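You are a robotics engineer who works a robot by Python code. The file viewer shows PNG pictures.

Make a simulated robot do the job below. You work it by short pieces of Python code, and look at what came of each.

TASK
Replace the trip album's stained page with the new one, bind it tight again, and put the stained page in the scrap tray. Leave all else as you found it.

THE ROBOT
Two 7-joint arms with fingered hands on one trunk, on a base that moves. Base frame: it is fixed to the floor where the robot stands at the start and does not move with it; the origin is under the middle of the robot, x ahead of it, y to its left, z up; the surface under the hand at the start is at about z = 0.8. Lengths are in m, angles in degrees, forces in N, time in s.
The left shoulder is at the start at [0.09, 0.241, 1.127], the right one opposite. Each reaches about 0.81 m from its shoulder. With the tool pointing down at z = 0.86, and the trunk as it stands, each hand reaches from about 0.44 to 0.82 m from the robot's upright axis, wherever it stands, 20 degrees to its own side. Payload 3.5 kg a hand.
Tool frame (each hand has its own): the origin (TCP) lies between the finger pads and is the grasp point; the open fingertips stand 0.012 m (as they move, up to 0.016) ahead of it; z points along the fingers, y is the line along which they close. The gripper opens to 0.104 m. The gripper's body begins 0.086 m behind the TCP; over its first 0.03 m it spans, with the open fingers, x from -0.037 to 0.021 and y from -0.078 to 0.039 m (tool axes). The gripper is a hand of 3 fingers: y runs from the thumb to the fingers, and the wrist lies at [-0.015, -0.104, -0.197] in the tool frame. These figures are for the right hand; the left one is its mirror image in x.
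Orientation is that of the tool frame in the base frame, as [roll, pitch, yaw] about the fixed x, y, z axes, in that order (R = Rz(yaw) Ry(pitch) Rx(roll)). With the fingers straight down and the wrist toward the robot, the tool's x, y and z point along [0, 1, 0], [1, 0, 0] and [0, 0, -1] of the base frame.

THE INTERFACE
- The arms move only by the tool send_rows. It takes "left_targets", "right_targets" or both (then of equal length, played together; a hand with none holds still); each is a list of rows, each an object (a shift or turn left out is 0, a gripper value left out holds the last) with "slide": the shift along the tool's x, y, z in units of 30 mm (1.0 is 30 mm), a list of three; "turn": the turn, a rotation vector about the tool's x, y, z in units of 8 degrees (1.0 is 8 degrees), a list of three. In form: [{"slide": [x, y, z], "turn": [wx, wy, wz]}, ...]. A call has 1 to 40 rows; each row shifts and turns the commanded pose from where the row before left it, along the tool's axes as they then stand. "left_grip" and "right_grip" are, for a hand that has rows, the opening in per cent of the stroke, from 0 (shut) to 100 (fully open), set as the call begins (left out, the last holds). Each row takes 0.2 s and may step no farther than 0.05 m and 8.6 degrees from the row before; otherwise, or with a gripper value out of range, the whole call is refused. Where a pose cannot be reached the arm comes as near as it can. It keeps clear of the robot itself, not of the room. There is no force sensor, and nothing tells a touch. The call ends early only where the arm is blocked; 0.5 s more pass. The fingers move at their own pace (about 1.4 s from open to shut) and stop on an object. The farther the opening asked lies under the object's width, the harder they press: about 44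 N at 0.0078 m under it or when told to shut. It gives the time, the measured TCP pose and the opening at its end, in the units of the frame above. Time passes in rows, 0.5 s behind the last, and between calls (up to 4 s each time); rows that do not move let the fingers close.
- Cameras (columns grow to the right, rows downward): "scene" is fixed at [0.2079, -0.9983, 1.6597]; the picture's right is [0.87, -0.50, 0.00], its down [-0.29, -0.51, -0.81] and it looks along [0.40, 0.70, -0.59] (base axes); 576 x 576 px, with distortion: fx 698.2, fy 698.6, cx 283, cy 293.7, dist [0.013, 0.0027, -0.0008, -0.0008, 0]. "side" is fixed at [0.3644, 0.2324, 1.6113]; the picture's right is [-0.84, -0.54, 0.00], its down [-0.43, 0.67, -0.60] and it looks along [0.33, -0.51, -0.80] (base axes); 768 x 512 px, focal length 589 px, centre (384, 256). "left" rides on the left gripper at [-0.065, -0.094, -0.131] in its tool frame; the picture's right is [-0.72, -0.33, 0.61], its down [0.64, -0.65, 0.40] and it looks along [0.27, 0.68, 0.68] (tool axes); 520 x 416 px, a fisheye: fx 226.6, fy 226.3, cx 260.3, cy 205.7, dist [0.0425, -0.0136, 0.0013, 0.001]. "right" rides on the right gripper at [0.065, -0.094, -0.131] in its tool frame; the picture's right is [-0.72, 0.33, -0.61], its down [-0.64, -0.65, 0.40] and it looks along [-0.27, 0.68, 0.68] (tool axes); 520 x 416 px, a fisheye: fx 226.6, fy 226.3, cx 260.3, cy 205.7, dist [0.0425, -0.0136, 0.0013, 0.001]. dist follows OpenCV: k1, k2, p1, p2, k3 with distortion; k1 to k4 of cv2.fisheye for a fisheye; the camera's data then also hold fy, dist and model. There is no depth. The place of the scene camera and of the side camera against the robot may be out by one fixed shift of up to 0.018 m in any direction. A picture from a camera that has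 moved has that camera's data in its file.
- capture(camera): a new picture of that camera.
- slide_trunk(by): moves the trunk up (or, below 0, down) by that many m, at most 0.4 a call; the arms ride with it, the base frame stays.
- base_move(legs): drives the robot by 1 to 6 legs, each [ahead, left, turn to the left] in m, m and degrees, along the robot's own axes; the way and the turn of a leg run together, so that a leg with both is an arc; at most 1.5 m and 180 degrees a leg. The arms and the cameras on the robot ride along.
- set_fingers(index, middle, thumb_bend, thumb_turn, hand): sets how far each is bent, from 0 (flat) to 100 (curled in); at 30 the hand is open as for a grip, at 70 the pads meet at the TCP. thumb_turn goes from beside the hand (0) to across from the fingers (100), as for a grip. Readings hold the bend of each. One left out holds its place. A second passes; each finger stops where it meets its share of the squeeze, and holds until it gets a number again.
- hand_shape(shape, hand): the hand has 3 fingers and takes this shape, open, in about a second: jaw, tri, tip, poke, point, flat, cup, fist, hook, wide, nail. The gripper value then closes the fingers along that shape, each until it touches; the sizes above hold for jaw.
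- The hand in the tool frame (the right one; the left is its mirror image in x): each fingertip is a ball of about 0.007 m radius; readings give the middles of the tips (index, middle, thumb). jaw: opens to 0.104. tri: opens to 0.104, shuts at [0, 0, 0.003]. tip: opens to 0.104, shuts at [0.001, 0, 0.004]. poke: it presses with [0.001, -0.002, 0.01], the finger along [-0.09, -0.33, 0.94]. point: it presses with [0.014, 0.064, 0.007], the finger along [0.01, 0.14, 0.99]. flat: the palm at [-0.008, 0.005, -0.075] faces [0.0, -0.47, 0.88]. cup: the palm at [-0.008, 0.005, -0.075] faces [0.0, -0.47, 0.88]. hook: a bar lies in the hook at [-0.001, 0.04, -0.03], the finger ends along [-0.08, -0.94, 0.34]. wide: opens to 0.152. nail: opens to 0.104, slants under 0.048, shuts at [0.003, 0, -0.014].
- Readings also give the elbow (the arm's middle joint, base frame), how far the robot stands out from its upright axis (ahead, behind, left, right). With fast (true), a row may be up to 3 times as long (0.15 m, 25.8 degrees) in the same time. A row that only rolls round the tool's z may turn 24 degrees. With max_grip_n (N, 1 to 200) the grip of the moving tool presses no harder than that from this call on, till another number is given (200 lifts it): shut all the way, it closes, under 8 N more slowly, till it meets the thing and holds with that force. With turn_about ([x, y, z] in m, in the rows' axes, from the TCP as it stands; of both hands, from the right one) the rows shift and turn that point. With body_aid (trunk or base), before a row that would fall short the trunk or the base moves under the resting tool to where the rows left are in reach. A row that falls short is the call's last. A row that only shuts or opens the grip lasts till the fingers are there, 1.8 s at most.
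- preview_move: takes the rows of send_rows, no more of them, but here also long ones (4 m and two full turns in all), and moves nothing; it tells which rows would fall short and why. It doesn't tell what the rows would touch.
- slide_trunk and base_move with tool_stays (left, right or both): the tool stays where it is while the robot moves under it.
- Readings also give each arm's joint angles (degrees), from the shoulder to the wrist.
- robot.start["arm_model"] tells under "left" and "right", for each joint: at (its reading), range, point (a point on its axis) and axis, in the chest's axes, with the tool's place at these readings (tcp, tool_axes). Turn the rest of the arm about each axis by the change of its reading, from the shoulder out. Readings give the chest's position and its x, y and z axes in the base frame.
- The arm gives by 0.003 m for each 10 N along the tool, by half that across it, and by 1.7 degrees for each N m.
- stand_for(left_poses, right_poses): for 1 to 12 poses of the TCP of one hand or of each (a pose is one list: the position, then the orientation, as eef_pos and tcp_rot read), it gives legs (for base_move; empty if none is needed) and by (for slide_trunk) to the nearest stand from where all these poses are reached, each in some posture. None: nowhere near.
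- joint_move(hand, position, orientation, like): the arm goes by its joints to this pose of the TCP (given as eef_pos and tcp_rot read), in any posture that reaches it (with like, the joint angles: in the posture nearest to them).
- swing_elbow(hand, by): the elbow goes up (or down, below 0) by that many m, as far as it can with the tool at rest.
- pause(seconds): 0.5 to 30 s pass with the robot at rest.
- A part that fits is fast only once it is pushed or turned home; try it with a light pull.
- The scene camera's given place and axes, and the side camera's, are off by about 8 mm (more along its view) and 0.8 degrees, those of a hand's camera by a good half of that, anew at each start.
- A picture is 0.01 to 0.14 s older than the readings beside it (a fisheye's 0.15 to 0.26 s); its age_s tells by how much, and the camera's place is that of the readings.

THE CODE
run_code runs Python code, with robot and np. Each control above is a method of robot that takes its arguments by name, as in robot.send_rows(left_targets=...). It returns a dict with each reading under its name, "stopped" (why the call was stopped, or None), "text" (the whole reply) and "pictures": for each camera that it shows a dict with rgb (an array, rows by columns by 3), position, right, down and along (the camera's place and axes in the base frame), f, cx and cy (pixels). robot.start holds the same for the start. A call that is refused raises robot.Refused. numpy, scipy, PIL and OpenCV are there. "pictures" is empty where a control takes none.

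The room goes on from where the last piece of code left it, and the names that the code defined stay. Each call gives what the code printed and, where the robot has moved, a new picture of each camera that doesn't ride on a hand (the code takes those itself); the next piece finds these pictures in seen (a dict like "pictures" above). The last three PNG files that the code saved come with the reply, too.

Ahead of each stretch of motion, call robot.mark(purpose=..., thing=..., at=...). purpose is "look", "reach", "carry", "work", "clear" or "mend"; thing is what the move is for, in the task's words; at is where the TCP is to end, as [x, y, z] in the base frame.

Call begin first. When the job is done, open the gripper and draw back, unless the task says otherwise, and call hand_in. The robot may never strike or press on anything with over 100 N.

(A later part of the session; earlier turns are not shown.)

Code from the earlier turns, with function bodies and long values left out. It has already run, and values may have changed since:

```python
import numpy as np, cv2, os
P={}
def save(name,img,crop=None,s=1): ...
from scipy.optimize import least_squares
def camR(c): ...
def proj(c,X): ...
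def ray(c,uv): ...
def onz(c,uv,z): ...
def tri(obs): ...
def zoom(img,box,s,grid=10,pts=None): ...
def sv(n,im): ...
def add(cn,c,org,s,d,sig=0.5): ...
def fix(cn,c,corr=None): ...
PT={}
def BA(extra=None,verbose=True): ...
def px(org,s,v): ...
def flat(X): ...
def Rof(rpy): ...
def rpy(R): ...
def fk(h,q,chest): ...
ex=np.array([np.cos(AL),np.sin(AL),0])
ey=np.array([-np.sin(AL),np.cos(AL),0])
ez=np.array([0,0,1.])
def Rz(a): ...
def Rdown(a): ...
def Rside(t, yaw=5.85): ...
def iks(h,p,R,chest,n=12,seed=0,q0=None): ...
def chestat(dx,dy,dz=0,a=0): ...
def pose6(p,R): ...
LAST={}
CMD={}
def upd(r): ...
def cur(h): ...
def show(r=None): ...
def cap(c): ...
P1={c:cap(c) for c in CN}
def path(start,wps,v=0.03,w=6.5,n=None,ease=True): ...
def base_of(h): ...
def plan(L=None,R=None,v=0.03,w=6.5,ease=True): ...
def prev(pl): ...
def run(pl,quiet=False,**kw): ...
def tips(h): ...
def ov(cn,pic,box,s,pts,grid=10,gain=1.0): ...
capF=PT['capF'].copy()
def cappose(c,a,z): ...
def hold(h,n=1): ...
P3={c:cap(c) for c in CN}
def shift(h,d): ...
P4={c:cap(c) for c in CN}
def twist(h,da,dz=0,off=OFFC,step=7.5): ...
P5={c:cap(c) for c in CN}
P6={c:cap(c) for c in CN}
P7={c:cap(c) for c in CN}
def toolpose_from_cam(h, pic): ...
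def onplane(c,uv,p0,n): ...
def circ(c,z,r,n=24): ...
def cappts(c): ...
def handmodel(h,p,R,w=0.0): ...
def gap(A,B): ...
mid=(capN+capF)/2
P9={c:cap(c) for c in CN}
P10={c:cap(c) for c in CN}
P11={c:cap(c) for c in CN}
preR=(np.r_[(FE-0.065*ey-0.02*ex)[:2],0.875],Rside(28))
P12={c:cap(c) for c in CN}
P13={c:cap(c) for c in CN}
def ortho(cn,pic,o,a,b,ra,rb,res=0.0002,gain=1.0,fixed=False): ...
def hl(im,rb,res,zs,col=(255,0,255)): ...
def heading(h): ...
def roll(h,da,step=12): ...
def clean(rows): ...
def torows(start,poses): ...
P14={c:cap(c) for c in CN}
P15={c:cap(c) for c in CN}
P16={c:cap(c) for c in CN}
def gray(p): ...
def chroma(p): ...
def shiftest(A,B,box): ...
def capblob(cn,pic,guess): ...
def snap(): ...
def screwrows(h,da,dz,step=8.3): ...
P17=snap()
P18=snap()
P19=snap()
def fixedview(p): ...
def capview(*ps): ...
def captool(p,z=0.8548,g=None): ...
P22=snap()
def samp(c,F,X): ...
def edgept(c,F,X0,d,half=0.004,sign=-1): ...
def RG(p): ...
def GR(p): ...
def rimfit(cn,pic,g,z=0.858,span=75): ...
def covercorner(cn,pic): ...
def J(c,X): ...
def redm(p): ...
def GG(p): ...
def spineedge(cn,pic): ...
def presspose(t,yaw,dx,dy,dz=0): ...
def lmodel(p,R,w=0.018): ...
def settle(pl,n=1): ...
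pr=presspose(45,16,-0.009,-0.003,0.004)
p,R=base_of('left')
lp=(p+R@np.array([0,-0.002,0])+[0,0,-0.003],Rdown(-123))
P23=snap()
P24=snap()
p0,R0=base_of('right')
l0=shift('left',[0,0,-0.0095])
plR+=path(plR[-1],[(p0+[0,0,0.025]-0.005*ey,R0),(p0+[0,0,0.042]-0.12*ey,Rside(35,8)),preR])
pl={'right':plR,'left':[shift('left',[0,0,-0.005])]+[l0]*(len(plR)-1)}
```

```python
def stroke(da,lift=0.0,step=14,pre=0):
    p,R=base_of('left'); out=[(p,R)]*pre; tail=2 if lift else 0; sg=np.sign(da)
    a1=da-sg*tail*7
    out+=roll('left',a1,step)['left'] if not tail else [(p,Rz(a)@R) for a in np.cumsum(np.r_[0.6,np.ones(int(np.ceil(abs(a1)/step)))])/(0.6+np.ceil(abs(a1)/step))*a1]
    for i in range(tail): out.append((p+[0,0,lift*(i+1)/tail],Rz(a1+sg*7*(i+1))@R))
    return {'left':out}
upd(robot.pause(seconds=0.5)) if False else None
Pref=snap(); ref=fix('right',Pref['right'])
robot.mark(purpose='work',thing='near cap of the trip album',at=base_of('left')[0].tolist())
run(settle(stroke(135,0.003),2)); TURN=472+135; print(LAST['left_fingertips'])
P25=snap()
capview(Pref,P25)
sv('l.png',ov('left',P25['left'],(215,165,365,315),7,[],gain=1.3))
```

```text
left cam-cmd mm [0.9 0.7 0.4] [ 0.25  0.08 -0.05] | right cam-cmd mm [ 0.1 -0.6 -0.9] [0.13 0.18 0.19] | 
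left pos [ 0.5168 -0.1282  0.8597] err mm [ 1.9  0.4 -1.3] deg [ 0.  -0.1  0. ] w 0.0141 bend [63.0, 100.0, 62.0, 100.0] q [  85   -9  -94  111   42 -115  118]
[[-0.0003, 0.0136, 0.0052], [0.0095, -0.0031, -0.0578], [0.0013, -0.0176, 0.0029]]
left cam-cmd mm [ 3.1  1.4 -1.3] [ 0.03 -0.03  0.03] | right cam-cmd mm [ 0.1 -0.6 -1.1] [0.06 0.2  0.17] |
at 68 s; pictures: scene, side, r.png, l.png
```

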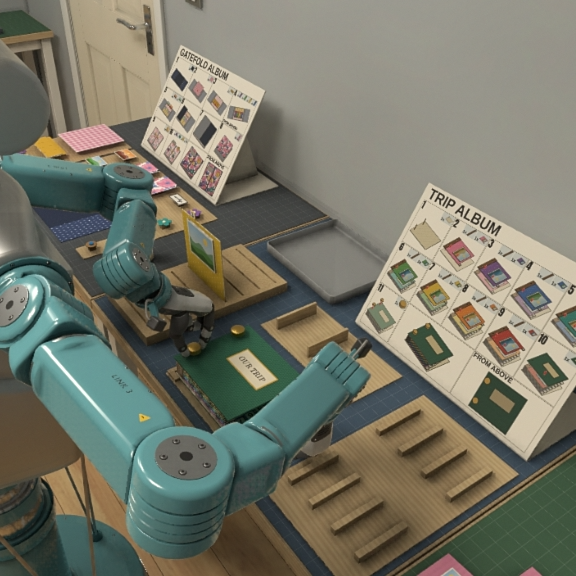

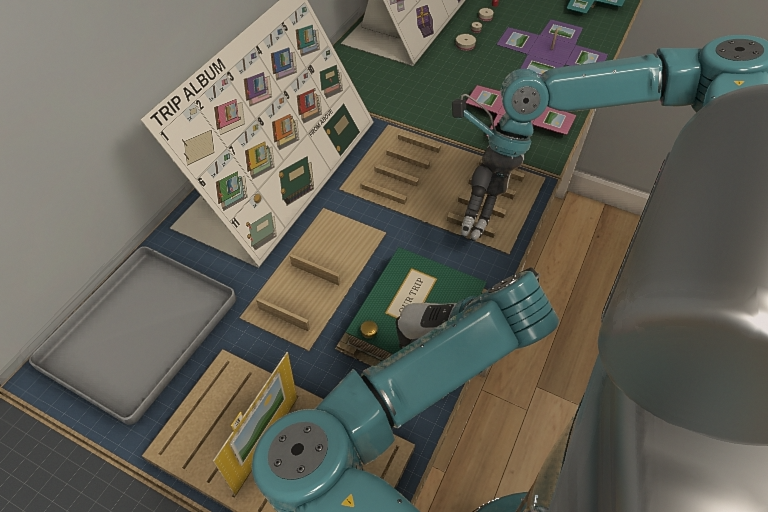

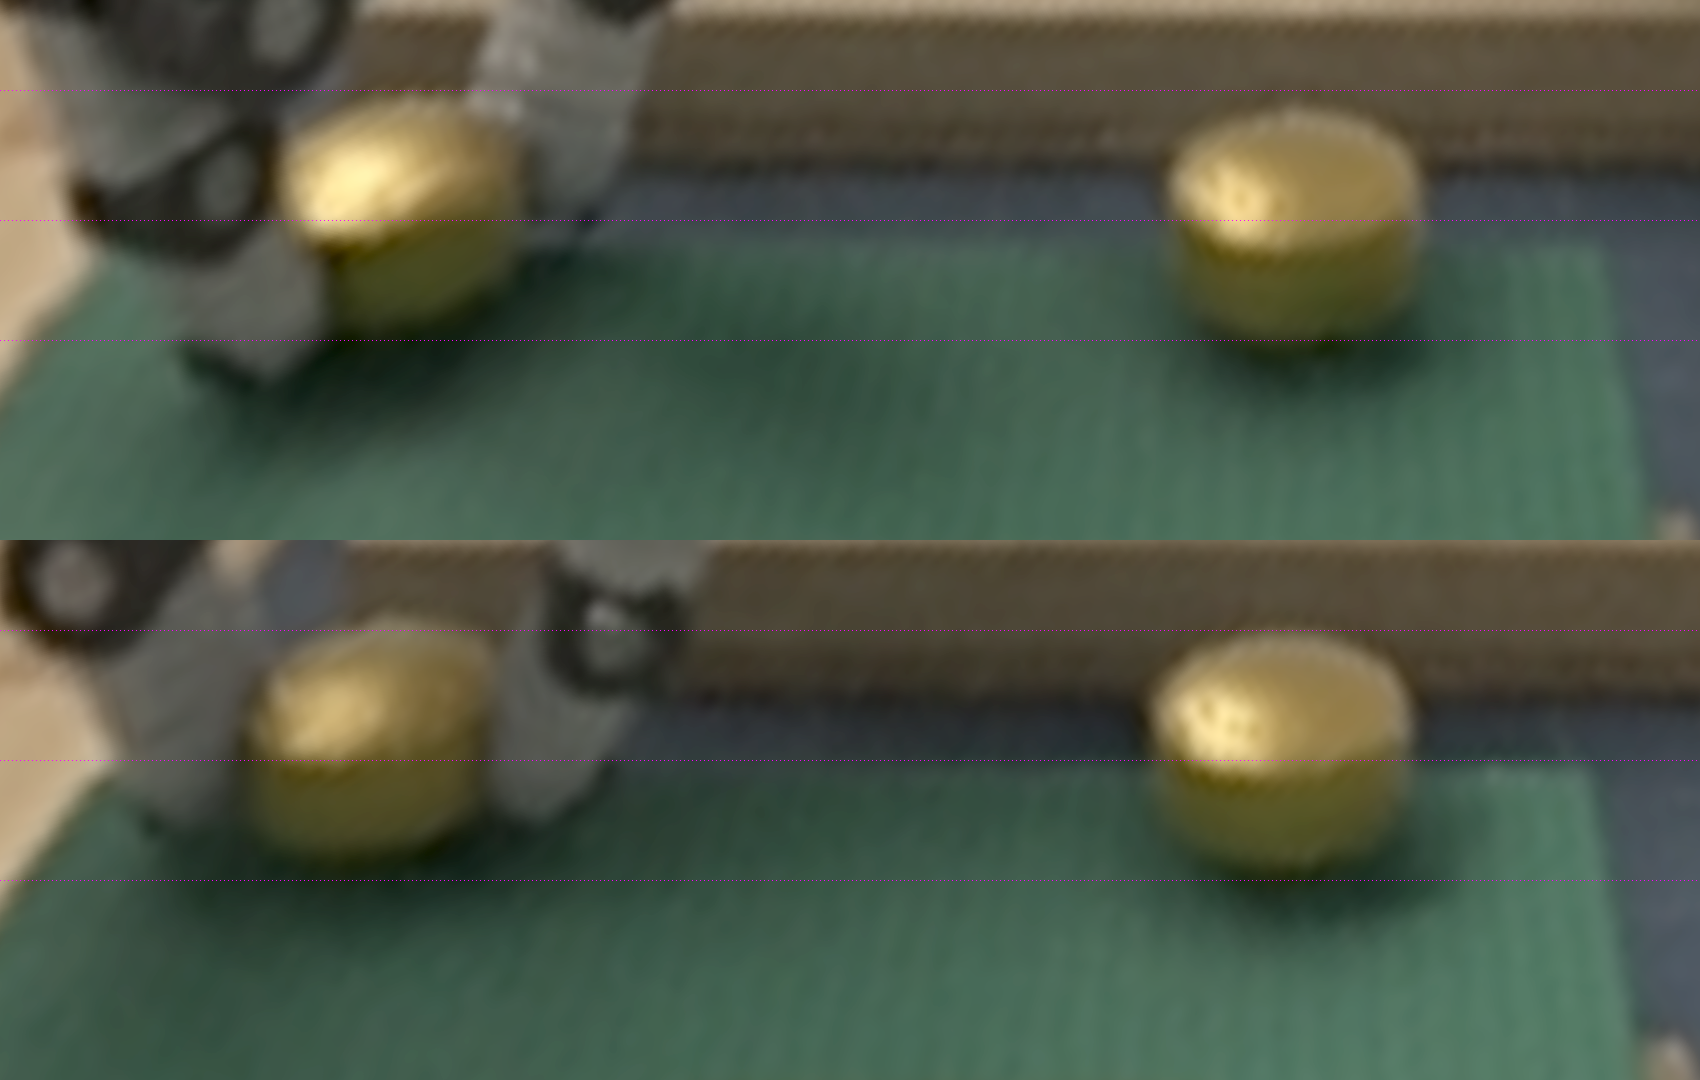

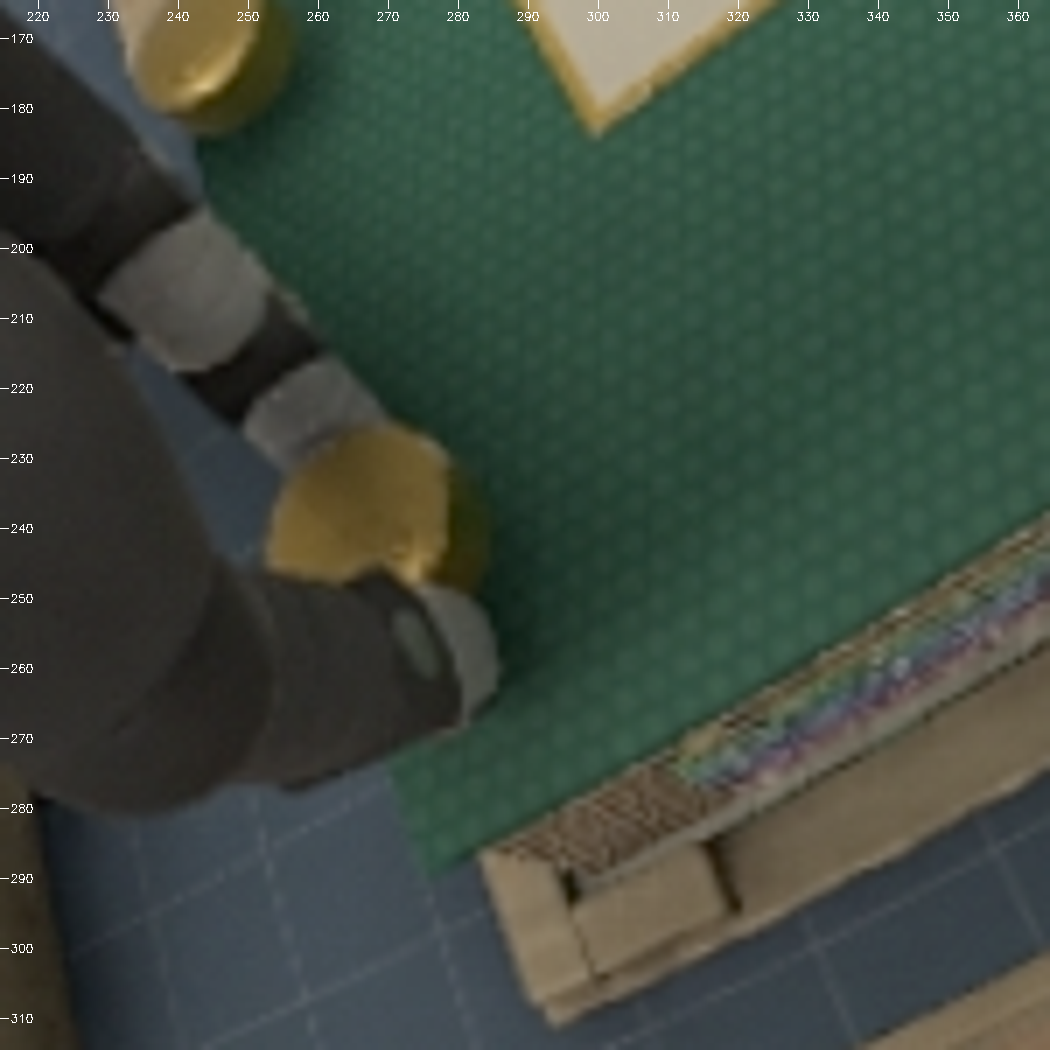

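```python
allP=dict(P1=P1,P3=P3,P4=P4,P5=P5,P6=P6,P7=P7,P9=P9,P10=P10,P11=P11,P12=P12,P13=P13,P14=P14,P15=P15,P16=P16,P17=P17,P18=P18,P19=P19,P22=P22,P23=P23,P24=P24,Pref=Pref,P25=P25)
S=fix('scene',P['scene']); D=fix('side',P['side'])
def lineoff(c,F,A,d,n,ts):
    e=[];g=[]
    for t in ts:
        q,gg=edgept(c,F,A+t*d,n,0.005); e.append((q-A)@n); g.append(gg)
    e=np.array(e); g=np.array(g); ok=np.isfinite(e)&(g>0.5*np.median(g))
    s=least_squares(lambda k:(k[0]+k[1]*(ts[ok]-ts.mean())-e[ok])*1000,[0,0],loss='cauchy',f_scale=0.25)
    return s.x[0]*1000,np.degrees(s.x[1]),np.median(np.abs(s.fun))
cB=PT['cB'].copy();cC=PT['cC'].copy();cD=PT['cD'].copy()
for k,p in allP.items():
    F=GR(p['side'])
    a=lineoff(D,F,cD,ex,-ey,np.linspace(0.005,0.15,50))      # fore edge
    b=lineoff(D,F,cC,ey,ex,np.linspace(0.005,0.175,50))       # far edge
    print(k,'fore: out %.2f yaw %.2f (%.2f)'%(a[0],-a[1],a[2]),'| far: out %.2f yaw %.2f (%.2f)'%(b[0],-b[1],b[2]))
```

```text
P1 fore: out 0.81 yaw 0.30 (0.15) | far: out 1.27 yaw 0.01 (0.12)
P3 fore: out 0.84 yaw 0.22 (0.23) | far: out 1.46 yaw -0.27 (0.58)
P4 fore: out 2.55 yaw 0.56 (0.17) | far: out 1.19 yaw 0.72 (0.81)
P5 fore: out 2.53 yaw 0.60 (0.20) | far: out 1.55 yaw 0.82 (0.86)
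P6 fore: out 2.40 yaw 0.73 (0.15) | far: out 2.57 yaw -0.05 (0.16)
P7 fore: out 1.49 yaw 0.23 (0.13) | far: out 2.03 yaw -0.09 (0.14)
P9 fore: out 0.52 yaw 0.23 (0.61) | far: out 2.51 yaw -0.62 (0.46)
P10 fore: out 0.52 yaw -0.64 (0.35) | far: out 2.38 yaw -0.71 (0.65)
P11 fore: out 1.01 yaw -0.55 (0.38) | far: out 1.92 yaw 0.07 (0.20)
P12 fore: out -0.52 yaw -0.03 (0.22) | far: out 1.19 yaw -0.07 (0.14)
P13 fore: out -0.41 yaw -0.02 (0.21) | far: out 1.70 yaw -0.14 (0.12)
P14 fore: out -0.38 yaw 0.01 (0.22) | far: out -0.33 yaw 0.46 (2.59)
P15 fore: out -0.47 yaw 0.04 (0.22) | far: out 1.72 yaw -0.08 (0.10)
P16 fore: out -0.33 yaw -0.05 (0.16) | far: out 1.93 yaw -0.30 (0.31)
P17 fore: out 0.40 yaw 0.10 (0.16) | far: out 0.86 yaw 0.06 (0.13)
P18 fore: out 0.64 yaw 0.27 (0.21) | far: out 0.81 yaw 0.08 (0.12)
P19 fore: out 0.57 yaw 0.23 (0.20) | far: out 1.65 yaw -0.87 (0.29)
P22 fore: out 0.64 yaw -0.24 (0.20) | far: out 2.16 yaw -1.31 (0.32)
P23 fore: out 0.13 yaw -0.35 (0.53) | far: out 0.73 yaw 0.13 (2.42)
P24 fore: out -0.24 yaw 0.68 (0.51) | far: out 0.14 yaw 0.87 (0.87)
Pref fore: out -0.07 yaw 0.01 (0.20) | far: out 0.94 yaw 0.24 (0.36)
P25 fore: out 1.09 yaw 0.47 (0.23) | far: out 0.76 yaw 0.02 (0.14)
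at 68 s; pictures: none, as the robot has not moved
```

```python
cN=np.array([0.5147,-0.1278,0.8578])
def reopen(c,a_to,grip=36):
    p,R=base_of('left'); a0=heading('left'); CM=(np.array(c,float),R)
    old=CMD['left']; CMD['left']=CM; rr=roll('left',a_to-a0,20)['left']; CMD['left']=old
    return {'left':[CM,CM]+rr}
pl=settle(reopen(cN,-176),2); prev(pl); run(pl,left_grip=36)
P26=snap()
print(captool(P26))
ref=fix('right',P26['right'])
ims=[]
def capview2(*ps):
    sv('r.png',np.vstack([hl(ortho('right',p['right'],mid,ex,ez,(-0.085,0.085),(-0.02,0.034),0.0001,1.4),(-0.02,0.034),0.0001,[0.025,0.012,0]) for p in ps]))
capview2(P14,P19,P26)
for a,b in((P14,P26),(P19,P26)):
  for fn in(gray,chroma,redm):
    A,B=fn(a['right']),fn(b['right'])
    print('capN',shiftest(A,B,(146,337,164,354)),'capF',shiftest(A,B,(89,299,112,322)),'L1',shiftest(A,B,(135,305,155,320)),'L2',shiftest(A,B,(112,286,128,303)))
```

```text
15 rows: every row is in reach
left fingertips at the last pose, as now bent (base frame): [[0.501, -0.128, 0.853], [0.518, -0.136, 0.916], [0.533, -0.127, 0.855]]
left pos [ 0.5152 -0.1263  0.8574] err mm [ 0.5  1.5 -0.4] deg [0.1 0.3 0. ] w 0.0373 bend [55.0, 93.0, 55.0, 100.0] q [  92  -12  -92   66  118  -95 -104]
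left cam-cmd mm [1.9 1.4 1.1] [0.01 0.09 0.05] | right cam-cmd mm [-0.2 -0.7 -1. ] [0.08 0.18 0.17] | 
(array([0.0022, 0.0028, 0.0041]), array([265.    , 238.7731]), array([ 0.514 , -0.1287,  0.8548]))
capN [0.52 1.02] capF [0.6  0.46] L1 [1.39 0.5 ] L2 [1.07 0.51]
capN [0.69 0.66] capF [0.88 0.82] L1 [1.26 0.49] L2 [1.18 0.53]
capN [0.64 0.92] capF [0.8  0.63] L1 [1.27 0.48] L2 [1.15 0.54]
capN [-0.42  0.18] capF [-0.19  0.02] L1 [0.28 0.25] L2 [0.25 0.24]
capN [-0.43  0.25] capF [-0.2   0.15] L1 [0.33 0.26] L2 [0.29 0.28]
capN [-0.24  0.12] capF [-0.08  0.08] L1 [0.36 0.26] L2 [0.23 0.3 ]
at 71 s; pictures: scene, side, r.png
```

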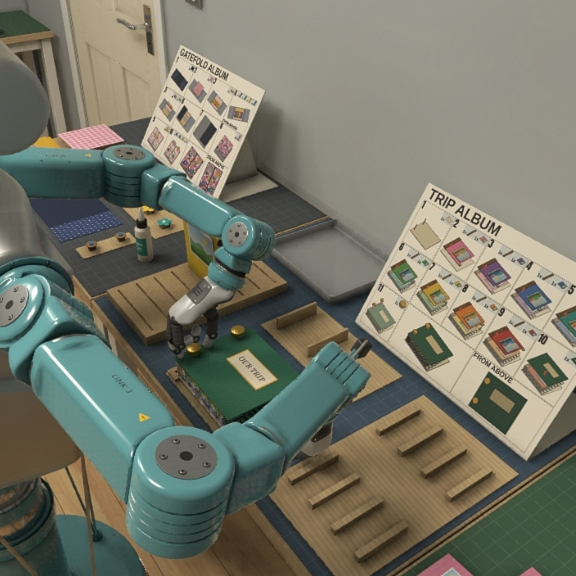

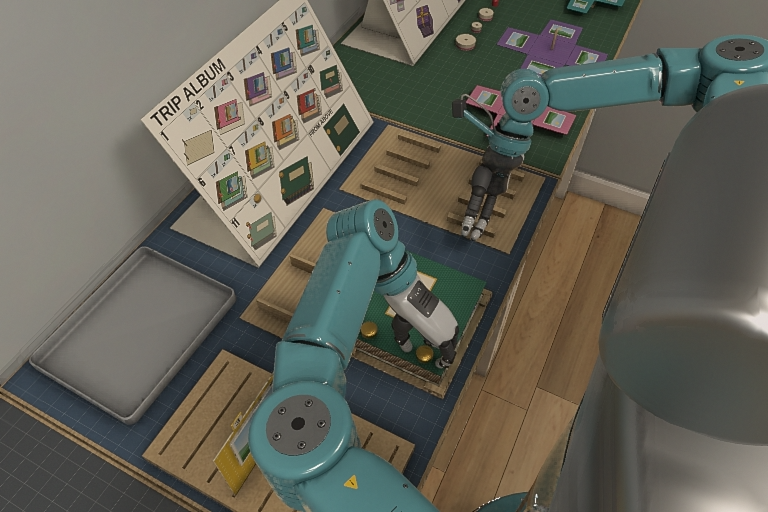

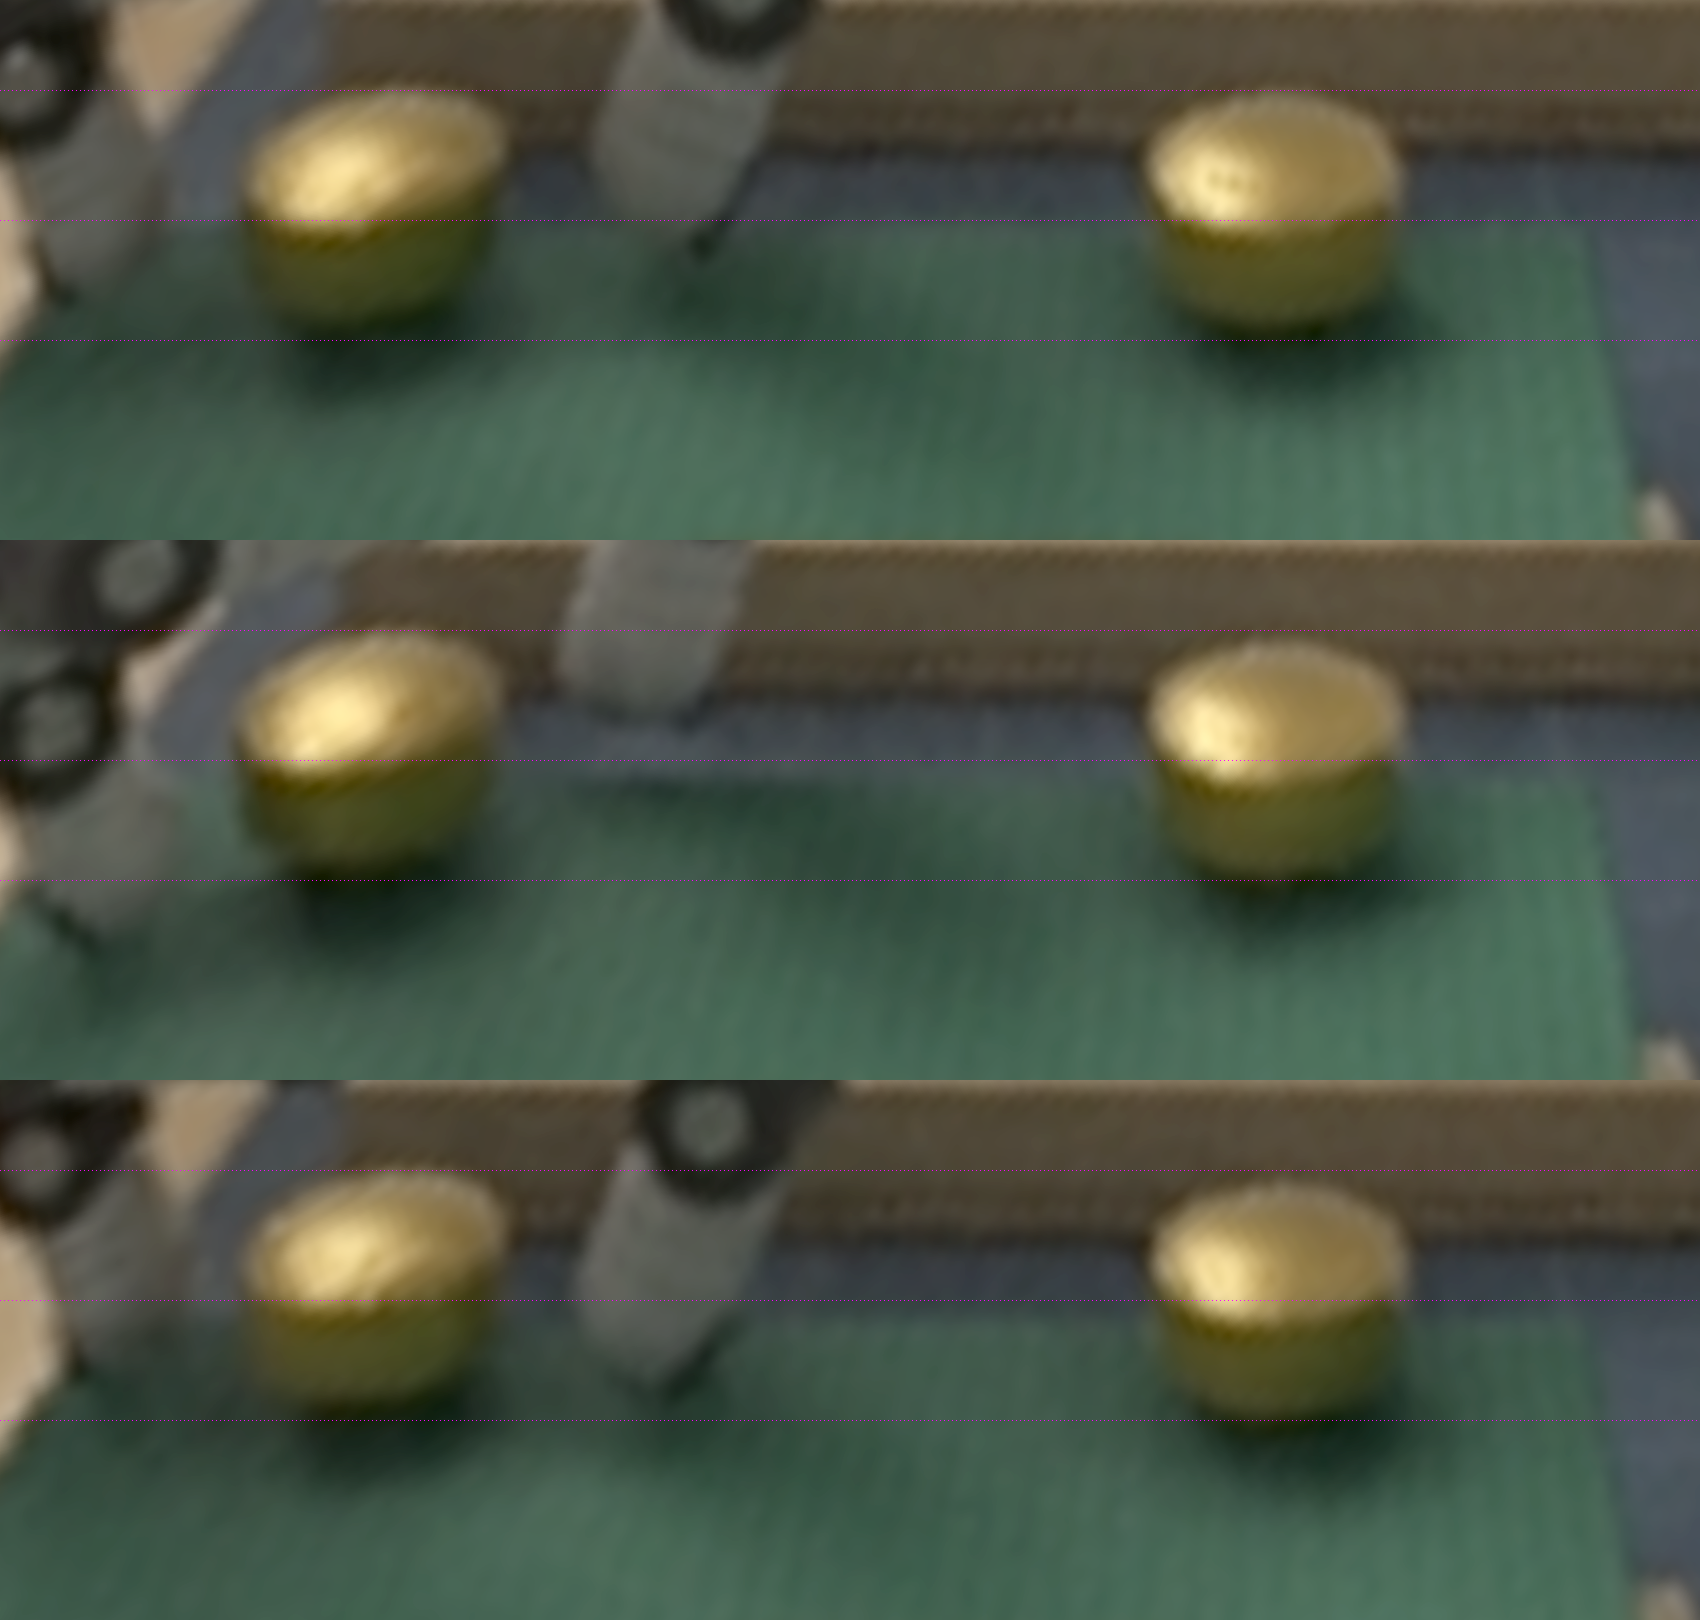

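```python
def gripstroke(c,da,lift,n=12):
    p,R=base_of('left'); CM=(np.array(c,float),R); old=CMD['left']; CMD['left']=CM
    s=stroke(da,lift,15)['left']; CMD['left']=old
    return {'left':([CM] if np.linalg.norm(CM[0]-p)>1e-6 else [])+[CM]+s}
def freecheck(a,b):
    A,B=redm(a['right']),redm(b['right']); c=fix('right',b['right'])
    out={}
    for k,X,r_ in(('F',capF,11),('L1',PT['L1'],8),('L2',PT['L2'],8)):
        u=np.round(proj(c,X)[0]).astype(int); out[k]=shiftest(A,B,(u[0]-r_,u[1]-r_,u[0]+r_,u[1]+r_)).tolist()
    print(out)
cN=np.array([0.5137,-0.1288,0.8578])
pl=settle(gripstroke(cN,188,0.004),2); run(pl,left_grip=0,max_grip_n=12); TURN+=188
print(TURN,LAST['left_fingertips'])
P27=snap(); freecheck(P26,P27); capview2(P26,P27)
sv('l.png',np.hstack([ov('left',p['left'],(235,205,345,315),7,[],gain=1.3) for p in(P25,P27)]))
```

```text
left pos [ 0.515  -0.1275  0.8607] err mm [ 1.3  1.3 -1.1] deg [-0.2  0.3 -0. ] w 0.0172 bend [63.0, 100.0, 63.0, 100.0] q [  86   -9  -95  111   44 -114  119]
795 [[-0.001, 0.0138, 0.0036], [0.0087, -0.0021, -0.0587], [-0.0018, -0.0175, 0.0028]]
left cam-cmd mm [ 2.   2.1 -2.1] [-0.11  0.38  0.13] | right cam-cmd mm [ 0.1 -0.7 -1.1] [0.06 0.21 0.17] | 
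{'F': [-0.36, 0.15], 'L1': [0.04, 0.53], 'L2': [0.01, 0.52]}
at 75 s; pictures: scene, side, r.png, l.png
```

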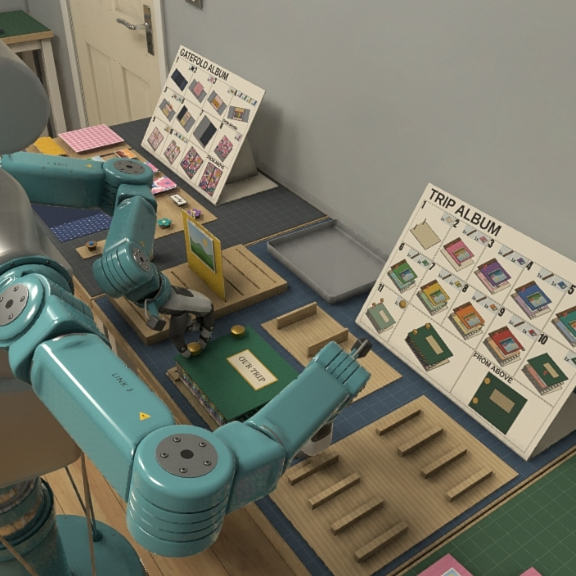

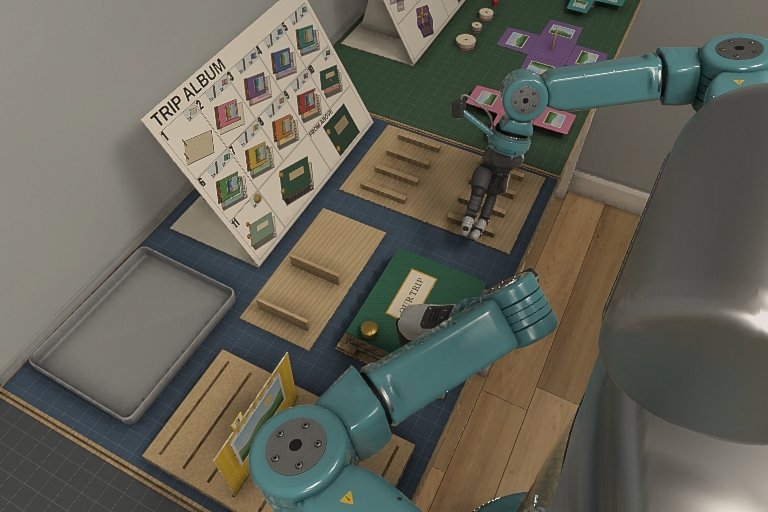

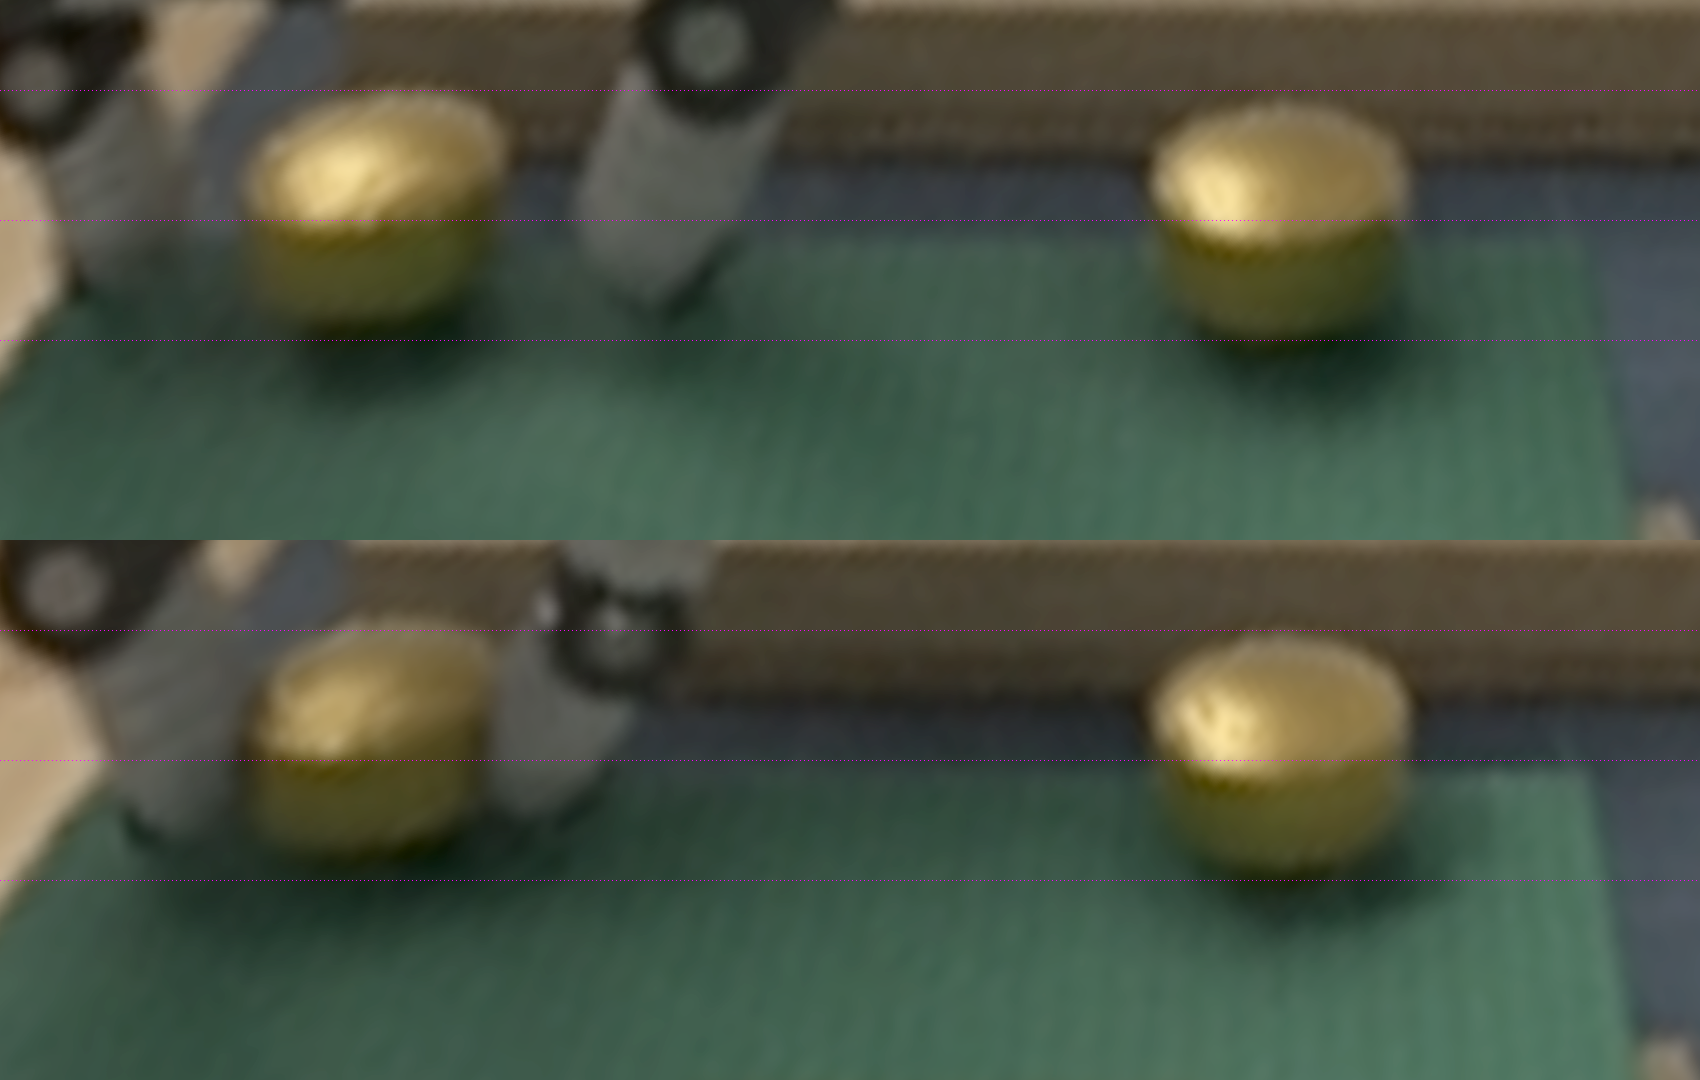

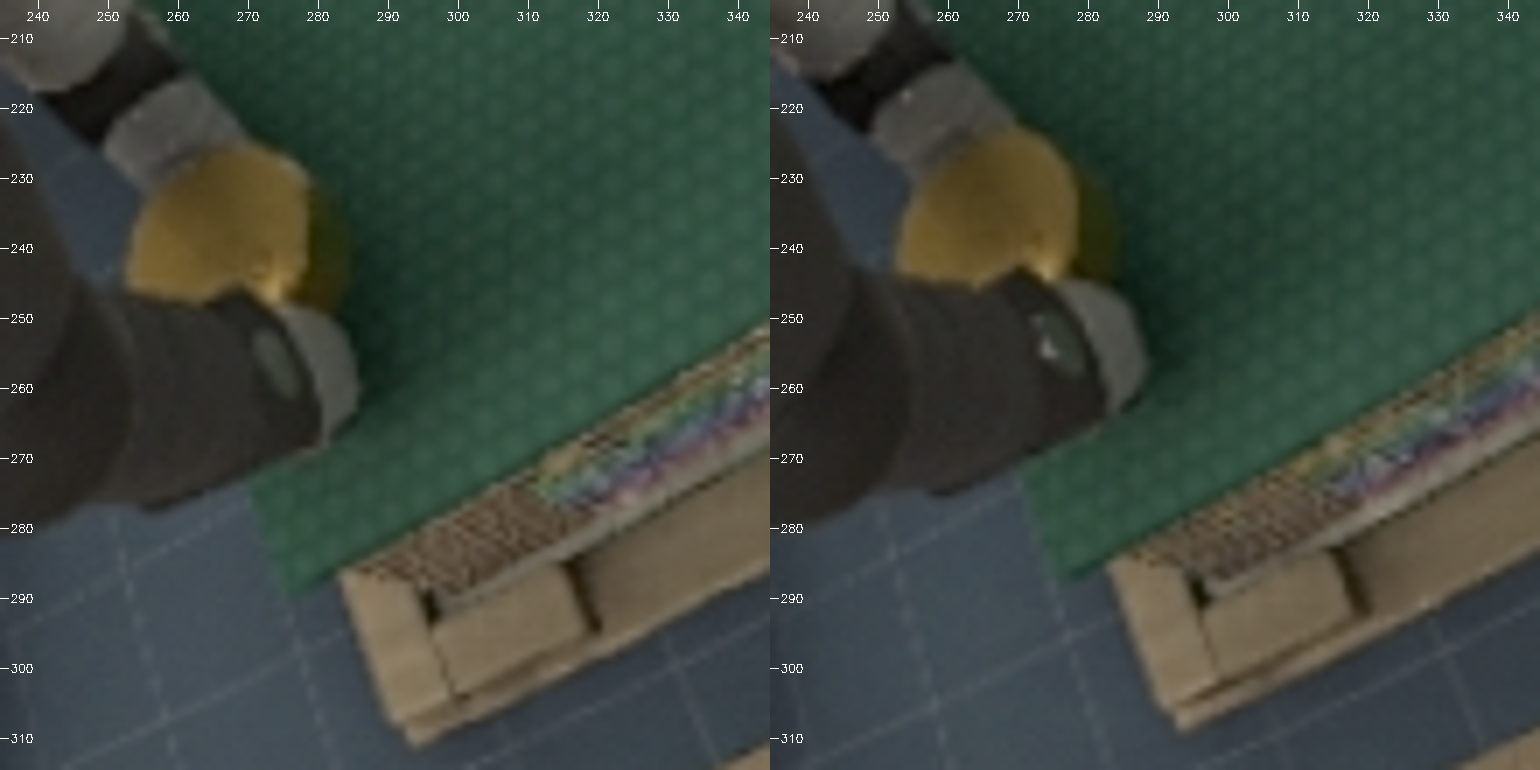

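```python
def cycle(c,a0,a1,lift=0.004):
    global TURN
    run(settle(reopen(c,a0),1),left_grip=36,quiet=True)
    A=snap()
    run(settle(gripstroke(c,a1-a0,lift),2),left_grip=0,max_grip_n=12); TURN+=a1-a0
    B=snap(); print('turned',TURN,LAST['left_fingertips'],captool(A)[0]); return A,B
cN=np.array([0.5142,-0.1283,0.858])
P28,P29=cycle(cN,-176,8); freecheck(P28,P29); capview2(P26,P28,P29)
for fn in(gray,chroma,redm):
    A,B=fn(P26['right']),fn(P28['right'])
    print('capN',shiftest(A,B,(146,337,164,354)),'capF',shiftest(A,B,(89,299,112,322)))
```

```text
left cam-cmd mm [1.  0.3 1.8] [ 0.14  0.43 -0.02] | right cam-cmd mm [-0.1 -0.8 -0.9] [0.06 0.18 0.17] | 
left pos [ 0.5155 -0.1271  0.8613] err mm [ 1.3  1.2 -0.7] deg [-0.1  0.3  0.3] w 0.0182 bend [63.0, 100.0, 64.0, 100.0] q [  86   -8  -95  113   43 -112  116]
left cam-cmd mm [ 1.4  0.9 -0.3] [-0.22  0.23  0.15] | right cam-cmd mm [ 0.1 -0.6 -0.9] [0.07 0.19 0.17] | 
turned 979 [[0.0002, 0.016, 0.0041], [0.0083, -0.0015, -0.0587], [-0.0004, -0.0172, 0.0027]] [0.0009 0.0018 0.005 ]
{'F': [-0.28, -0.11], 'L1': [-0.2, 0.21], 'L2': [-0.16, 0.16]}
capN [0.08 0.43] capF [0.03 0.03]
capN [-0.16  0.22] capF [-0.04 -0.15]
capN [-0.03  0.31] capF [-0.05 -0.06]
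at 83 s; pictures: scene, side, r.png
```

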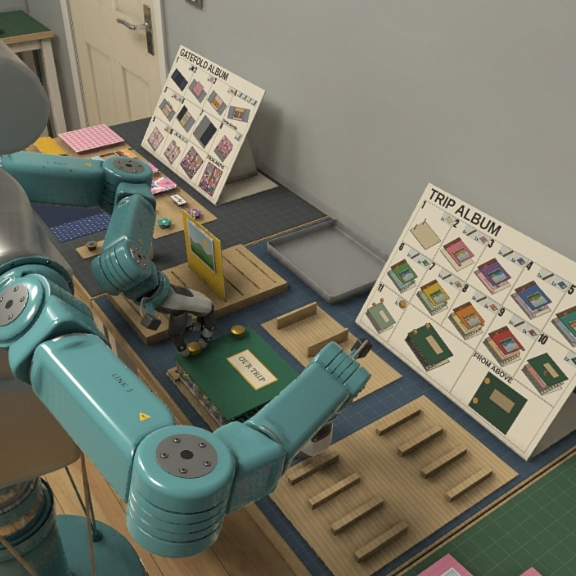

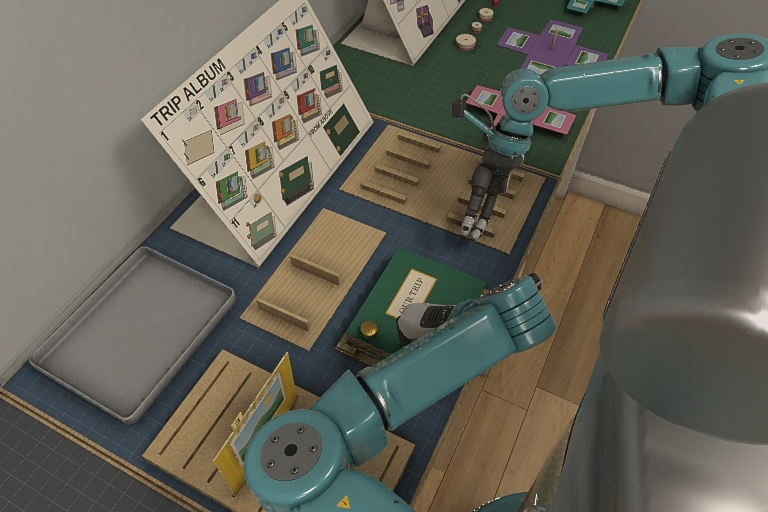

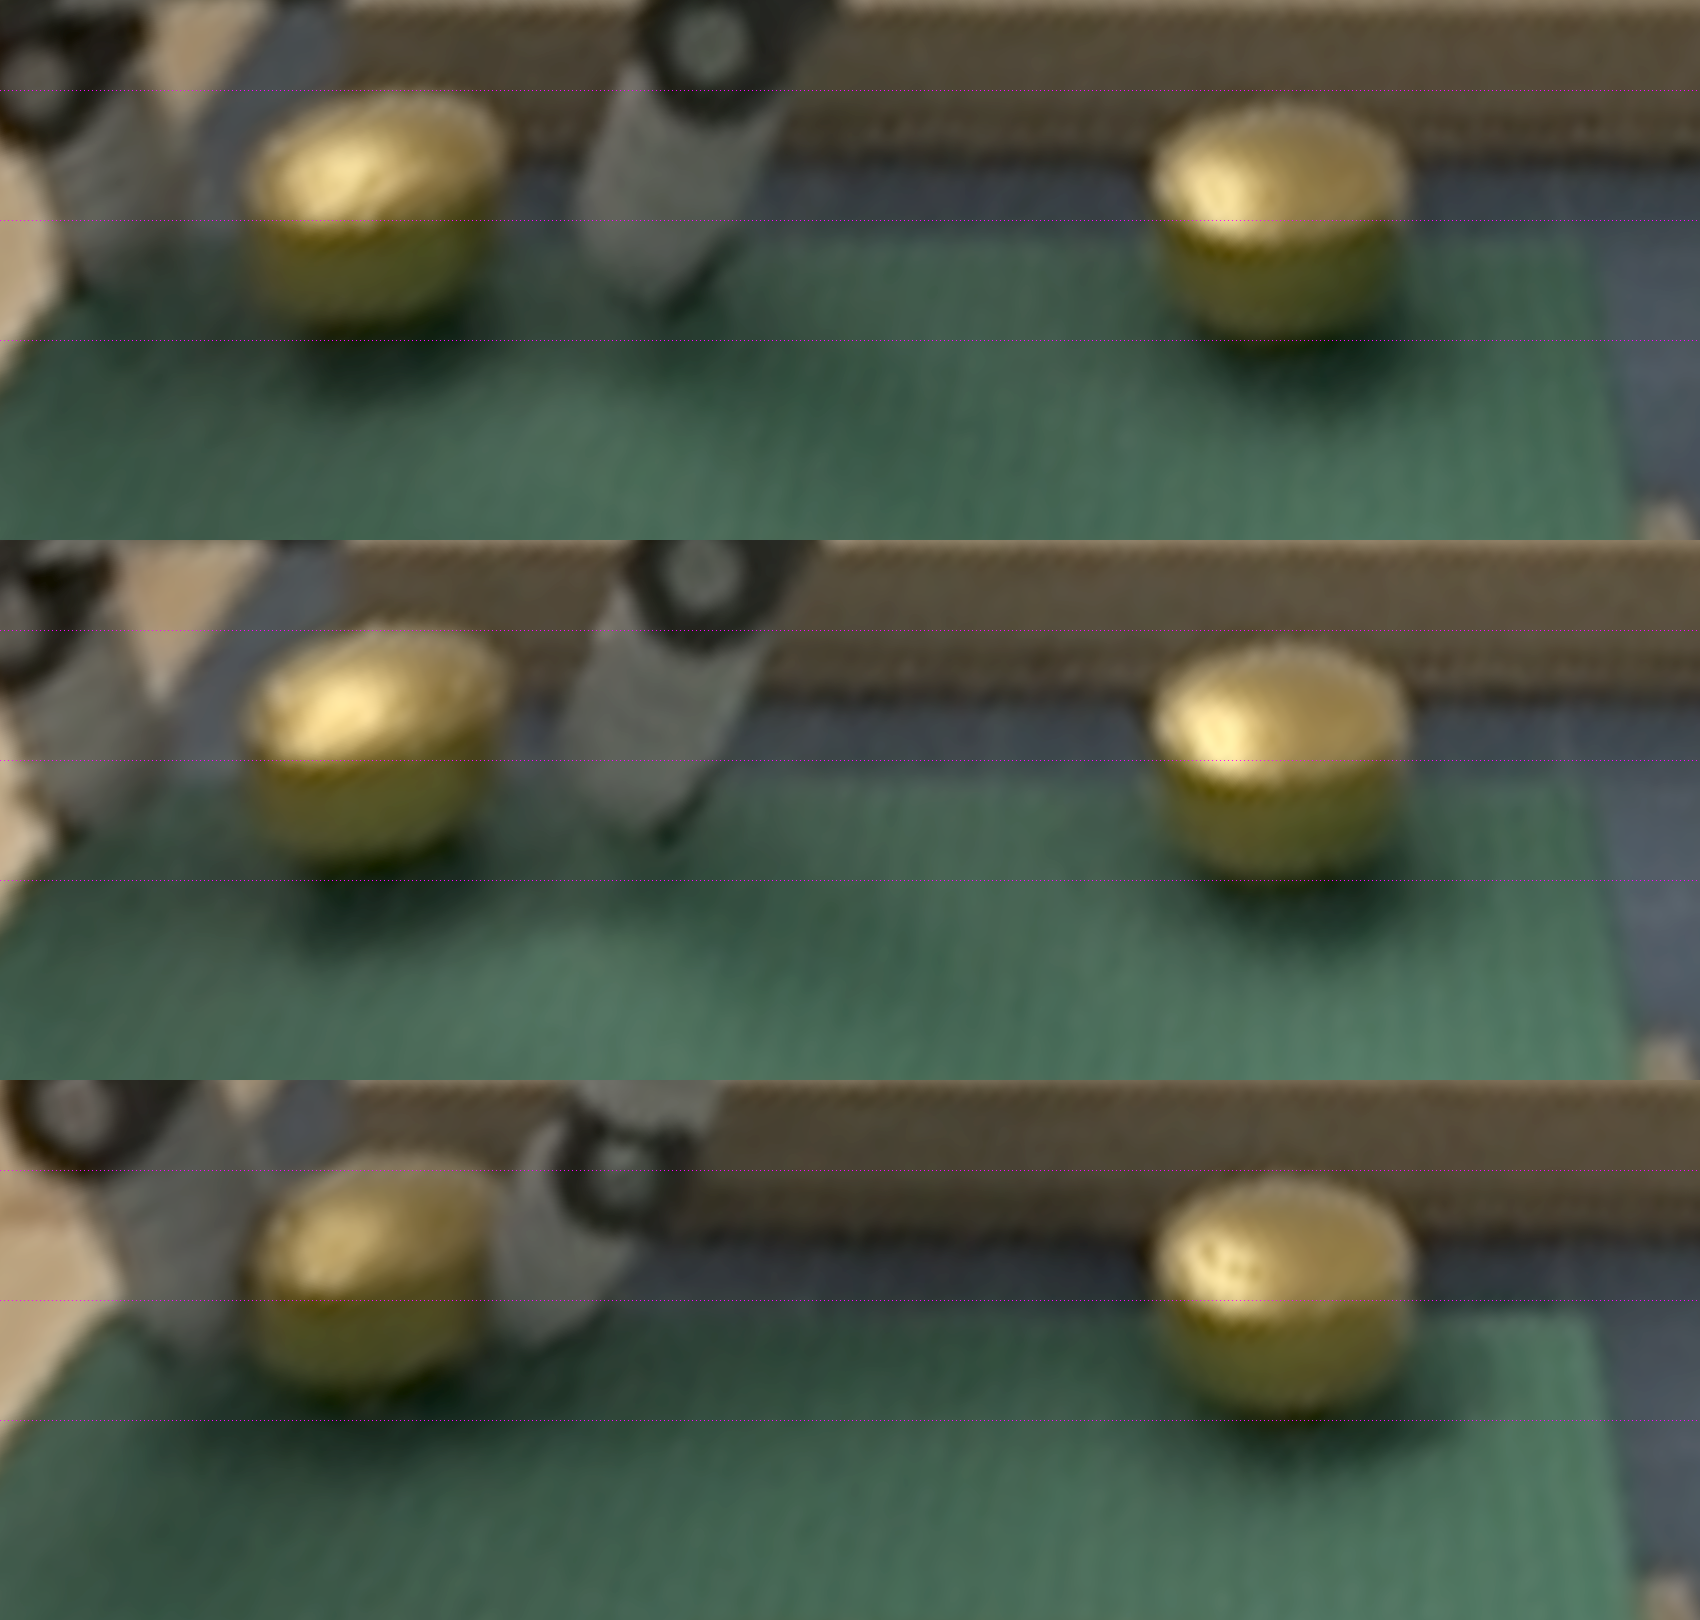

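```python
cN=np.array([0.5142,-0.1283,0.8582])
P30,P31=cycle(cN,-176,8,0.0052); freecheck(P30,P31); capview2(P28,P30,P31)
for fn in(gray,chroma,redm):
    A,B=fn(P28['right']),fn(P30['right'])
    print('capN',shiftest(A,B,(146,337,164,355)),'capF',shiftest(A,B,(89,299,112,322)))
```

```text
left cam-cmd mm [ 0.   1.3 -0.1] [0.09 0.34 0.1 ] | right cam-cmd mm [-0.1 -0.8 -1. ] [0.08 0.17 0.16] | 
left pos [ 0.5146 -0.1266  0.862 ] err mm [ 0.4  1.7 -1.4] deg [ 0.  -0.1  0.1] w 0.0183 bend [63.0, 100.0, 63.0, 100.0] q [  86   -8  -94  113   42 -113  115]
left cam-cmd mm [0.2 1.5 0.5] [ 0.18 -0.09  0.09] | right cam-cmd mm [ 0.1 -0.9 -1.1] [0.08 0.2  0.16] | 
turned 1163 [[-0.0006, 0.0156, 0.0042], [0.009, -0.0031, -0.0588], [-0.0024, -0.0168, 0.0033]] [0.001  0.0002 0.0033]
{'F': [-1.11, 1.45], 'L1': [-0.74, 1.34], 'L2': [-0.98, 1.33]}
capN [-0.05  0.07] capF [ 0.06 -0.03]
capN [-0.   -0.06] capF [ 0.02 -0.14]
capN [-0.03  0.07] capF [ 0.02 -0.1 ]
at 91 s; pictures: scene, side, r.png
```

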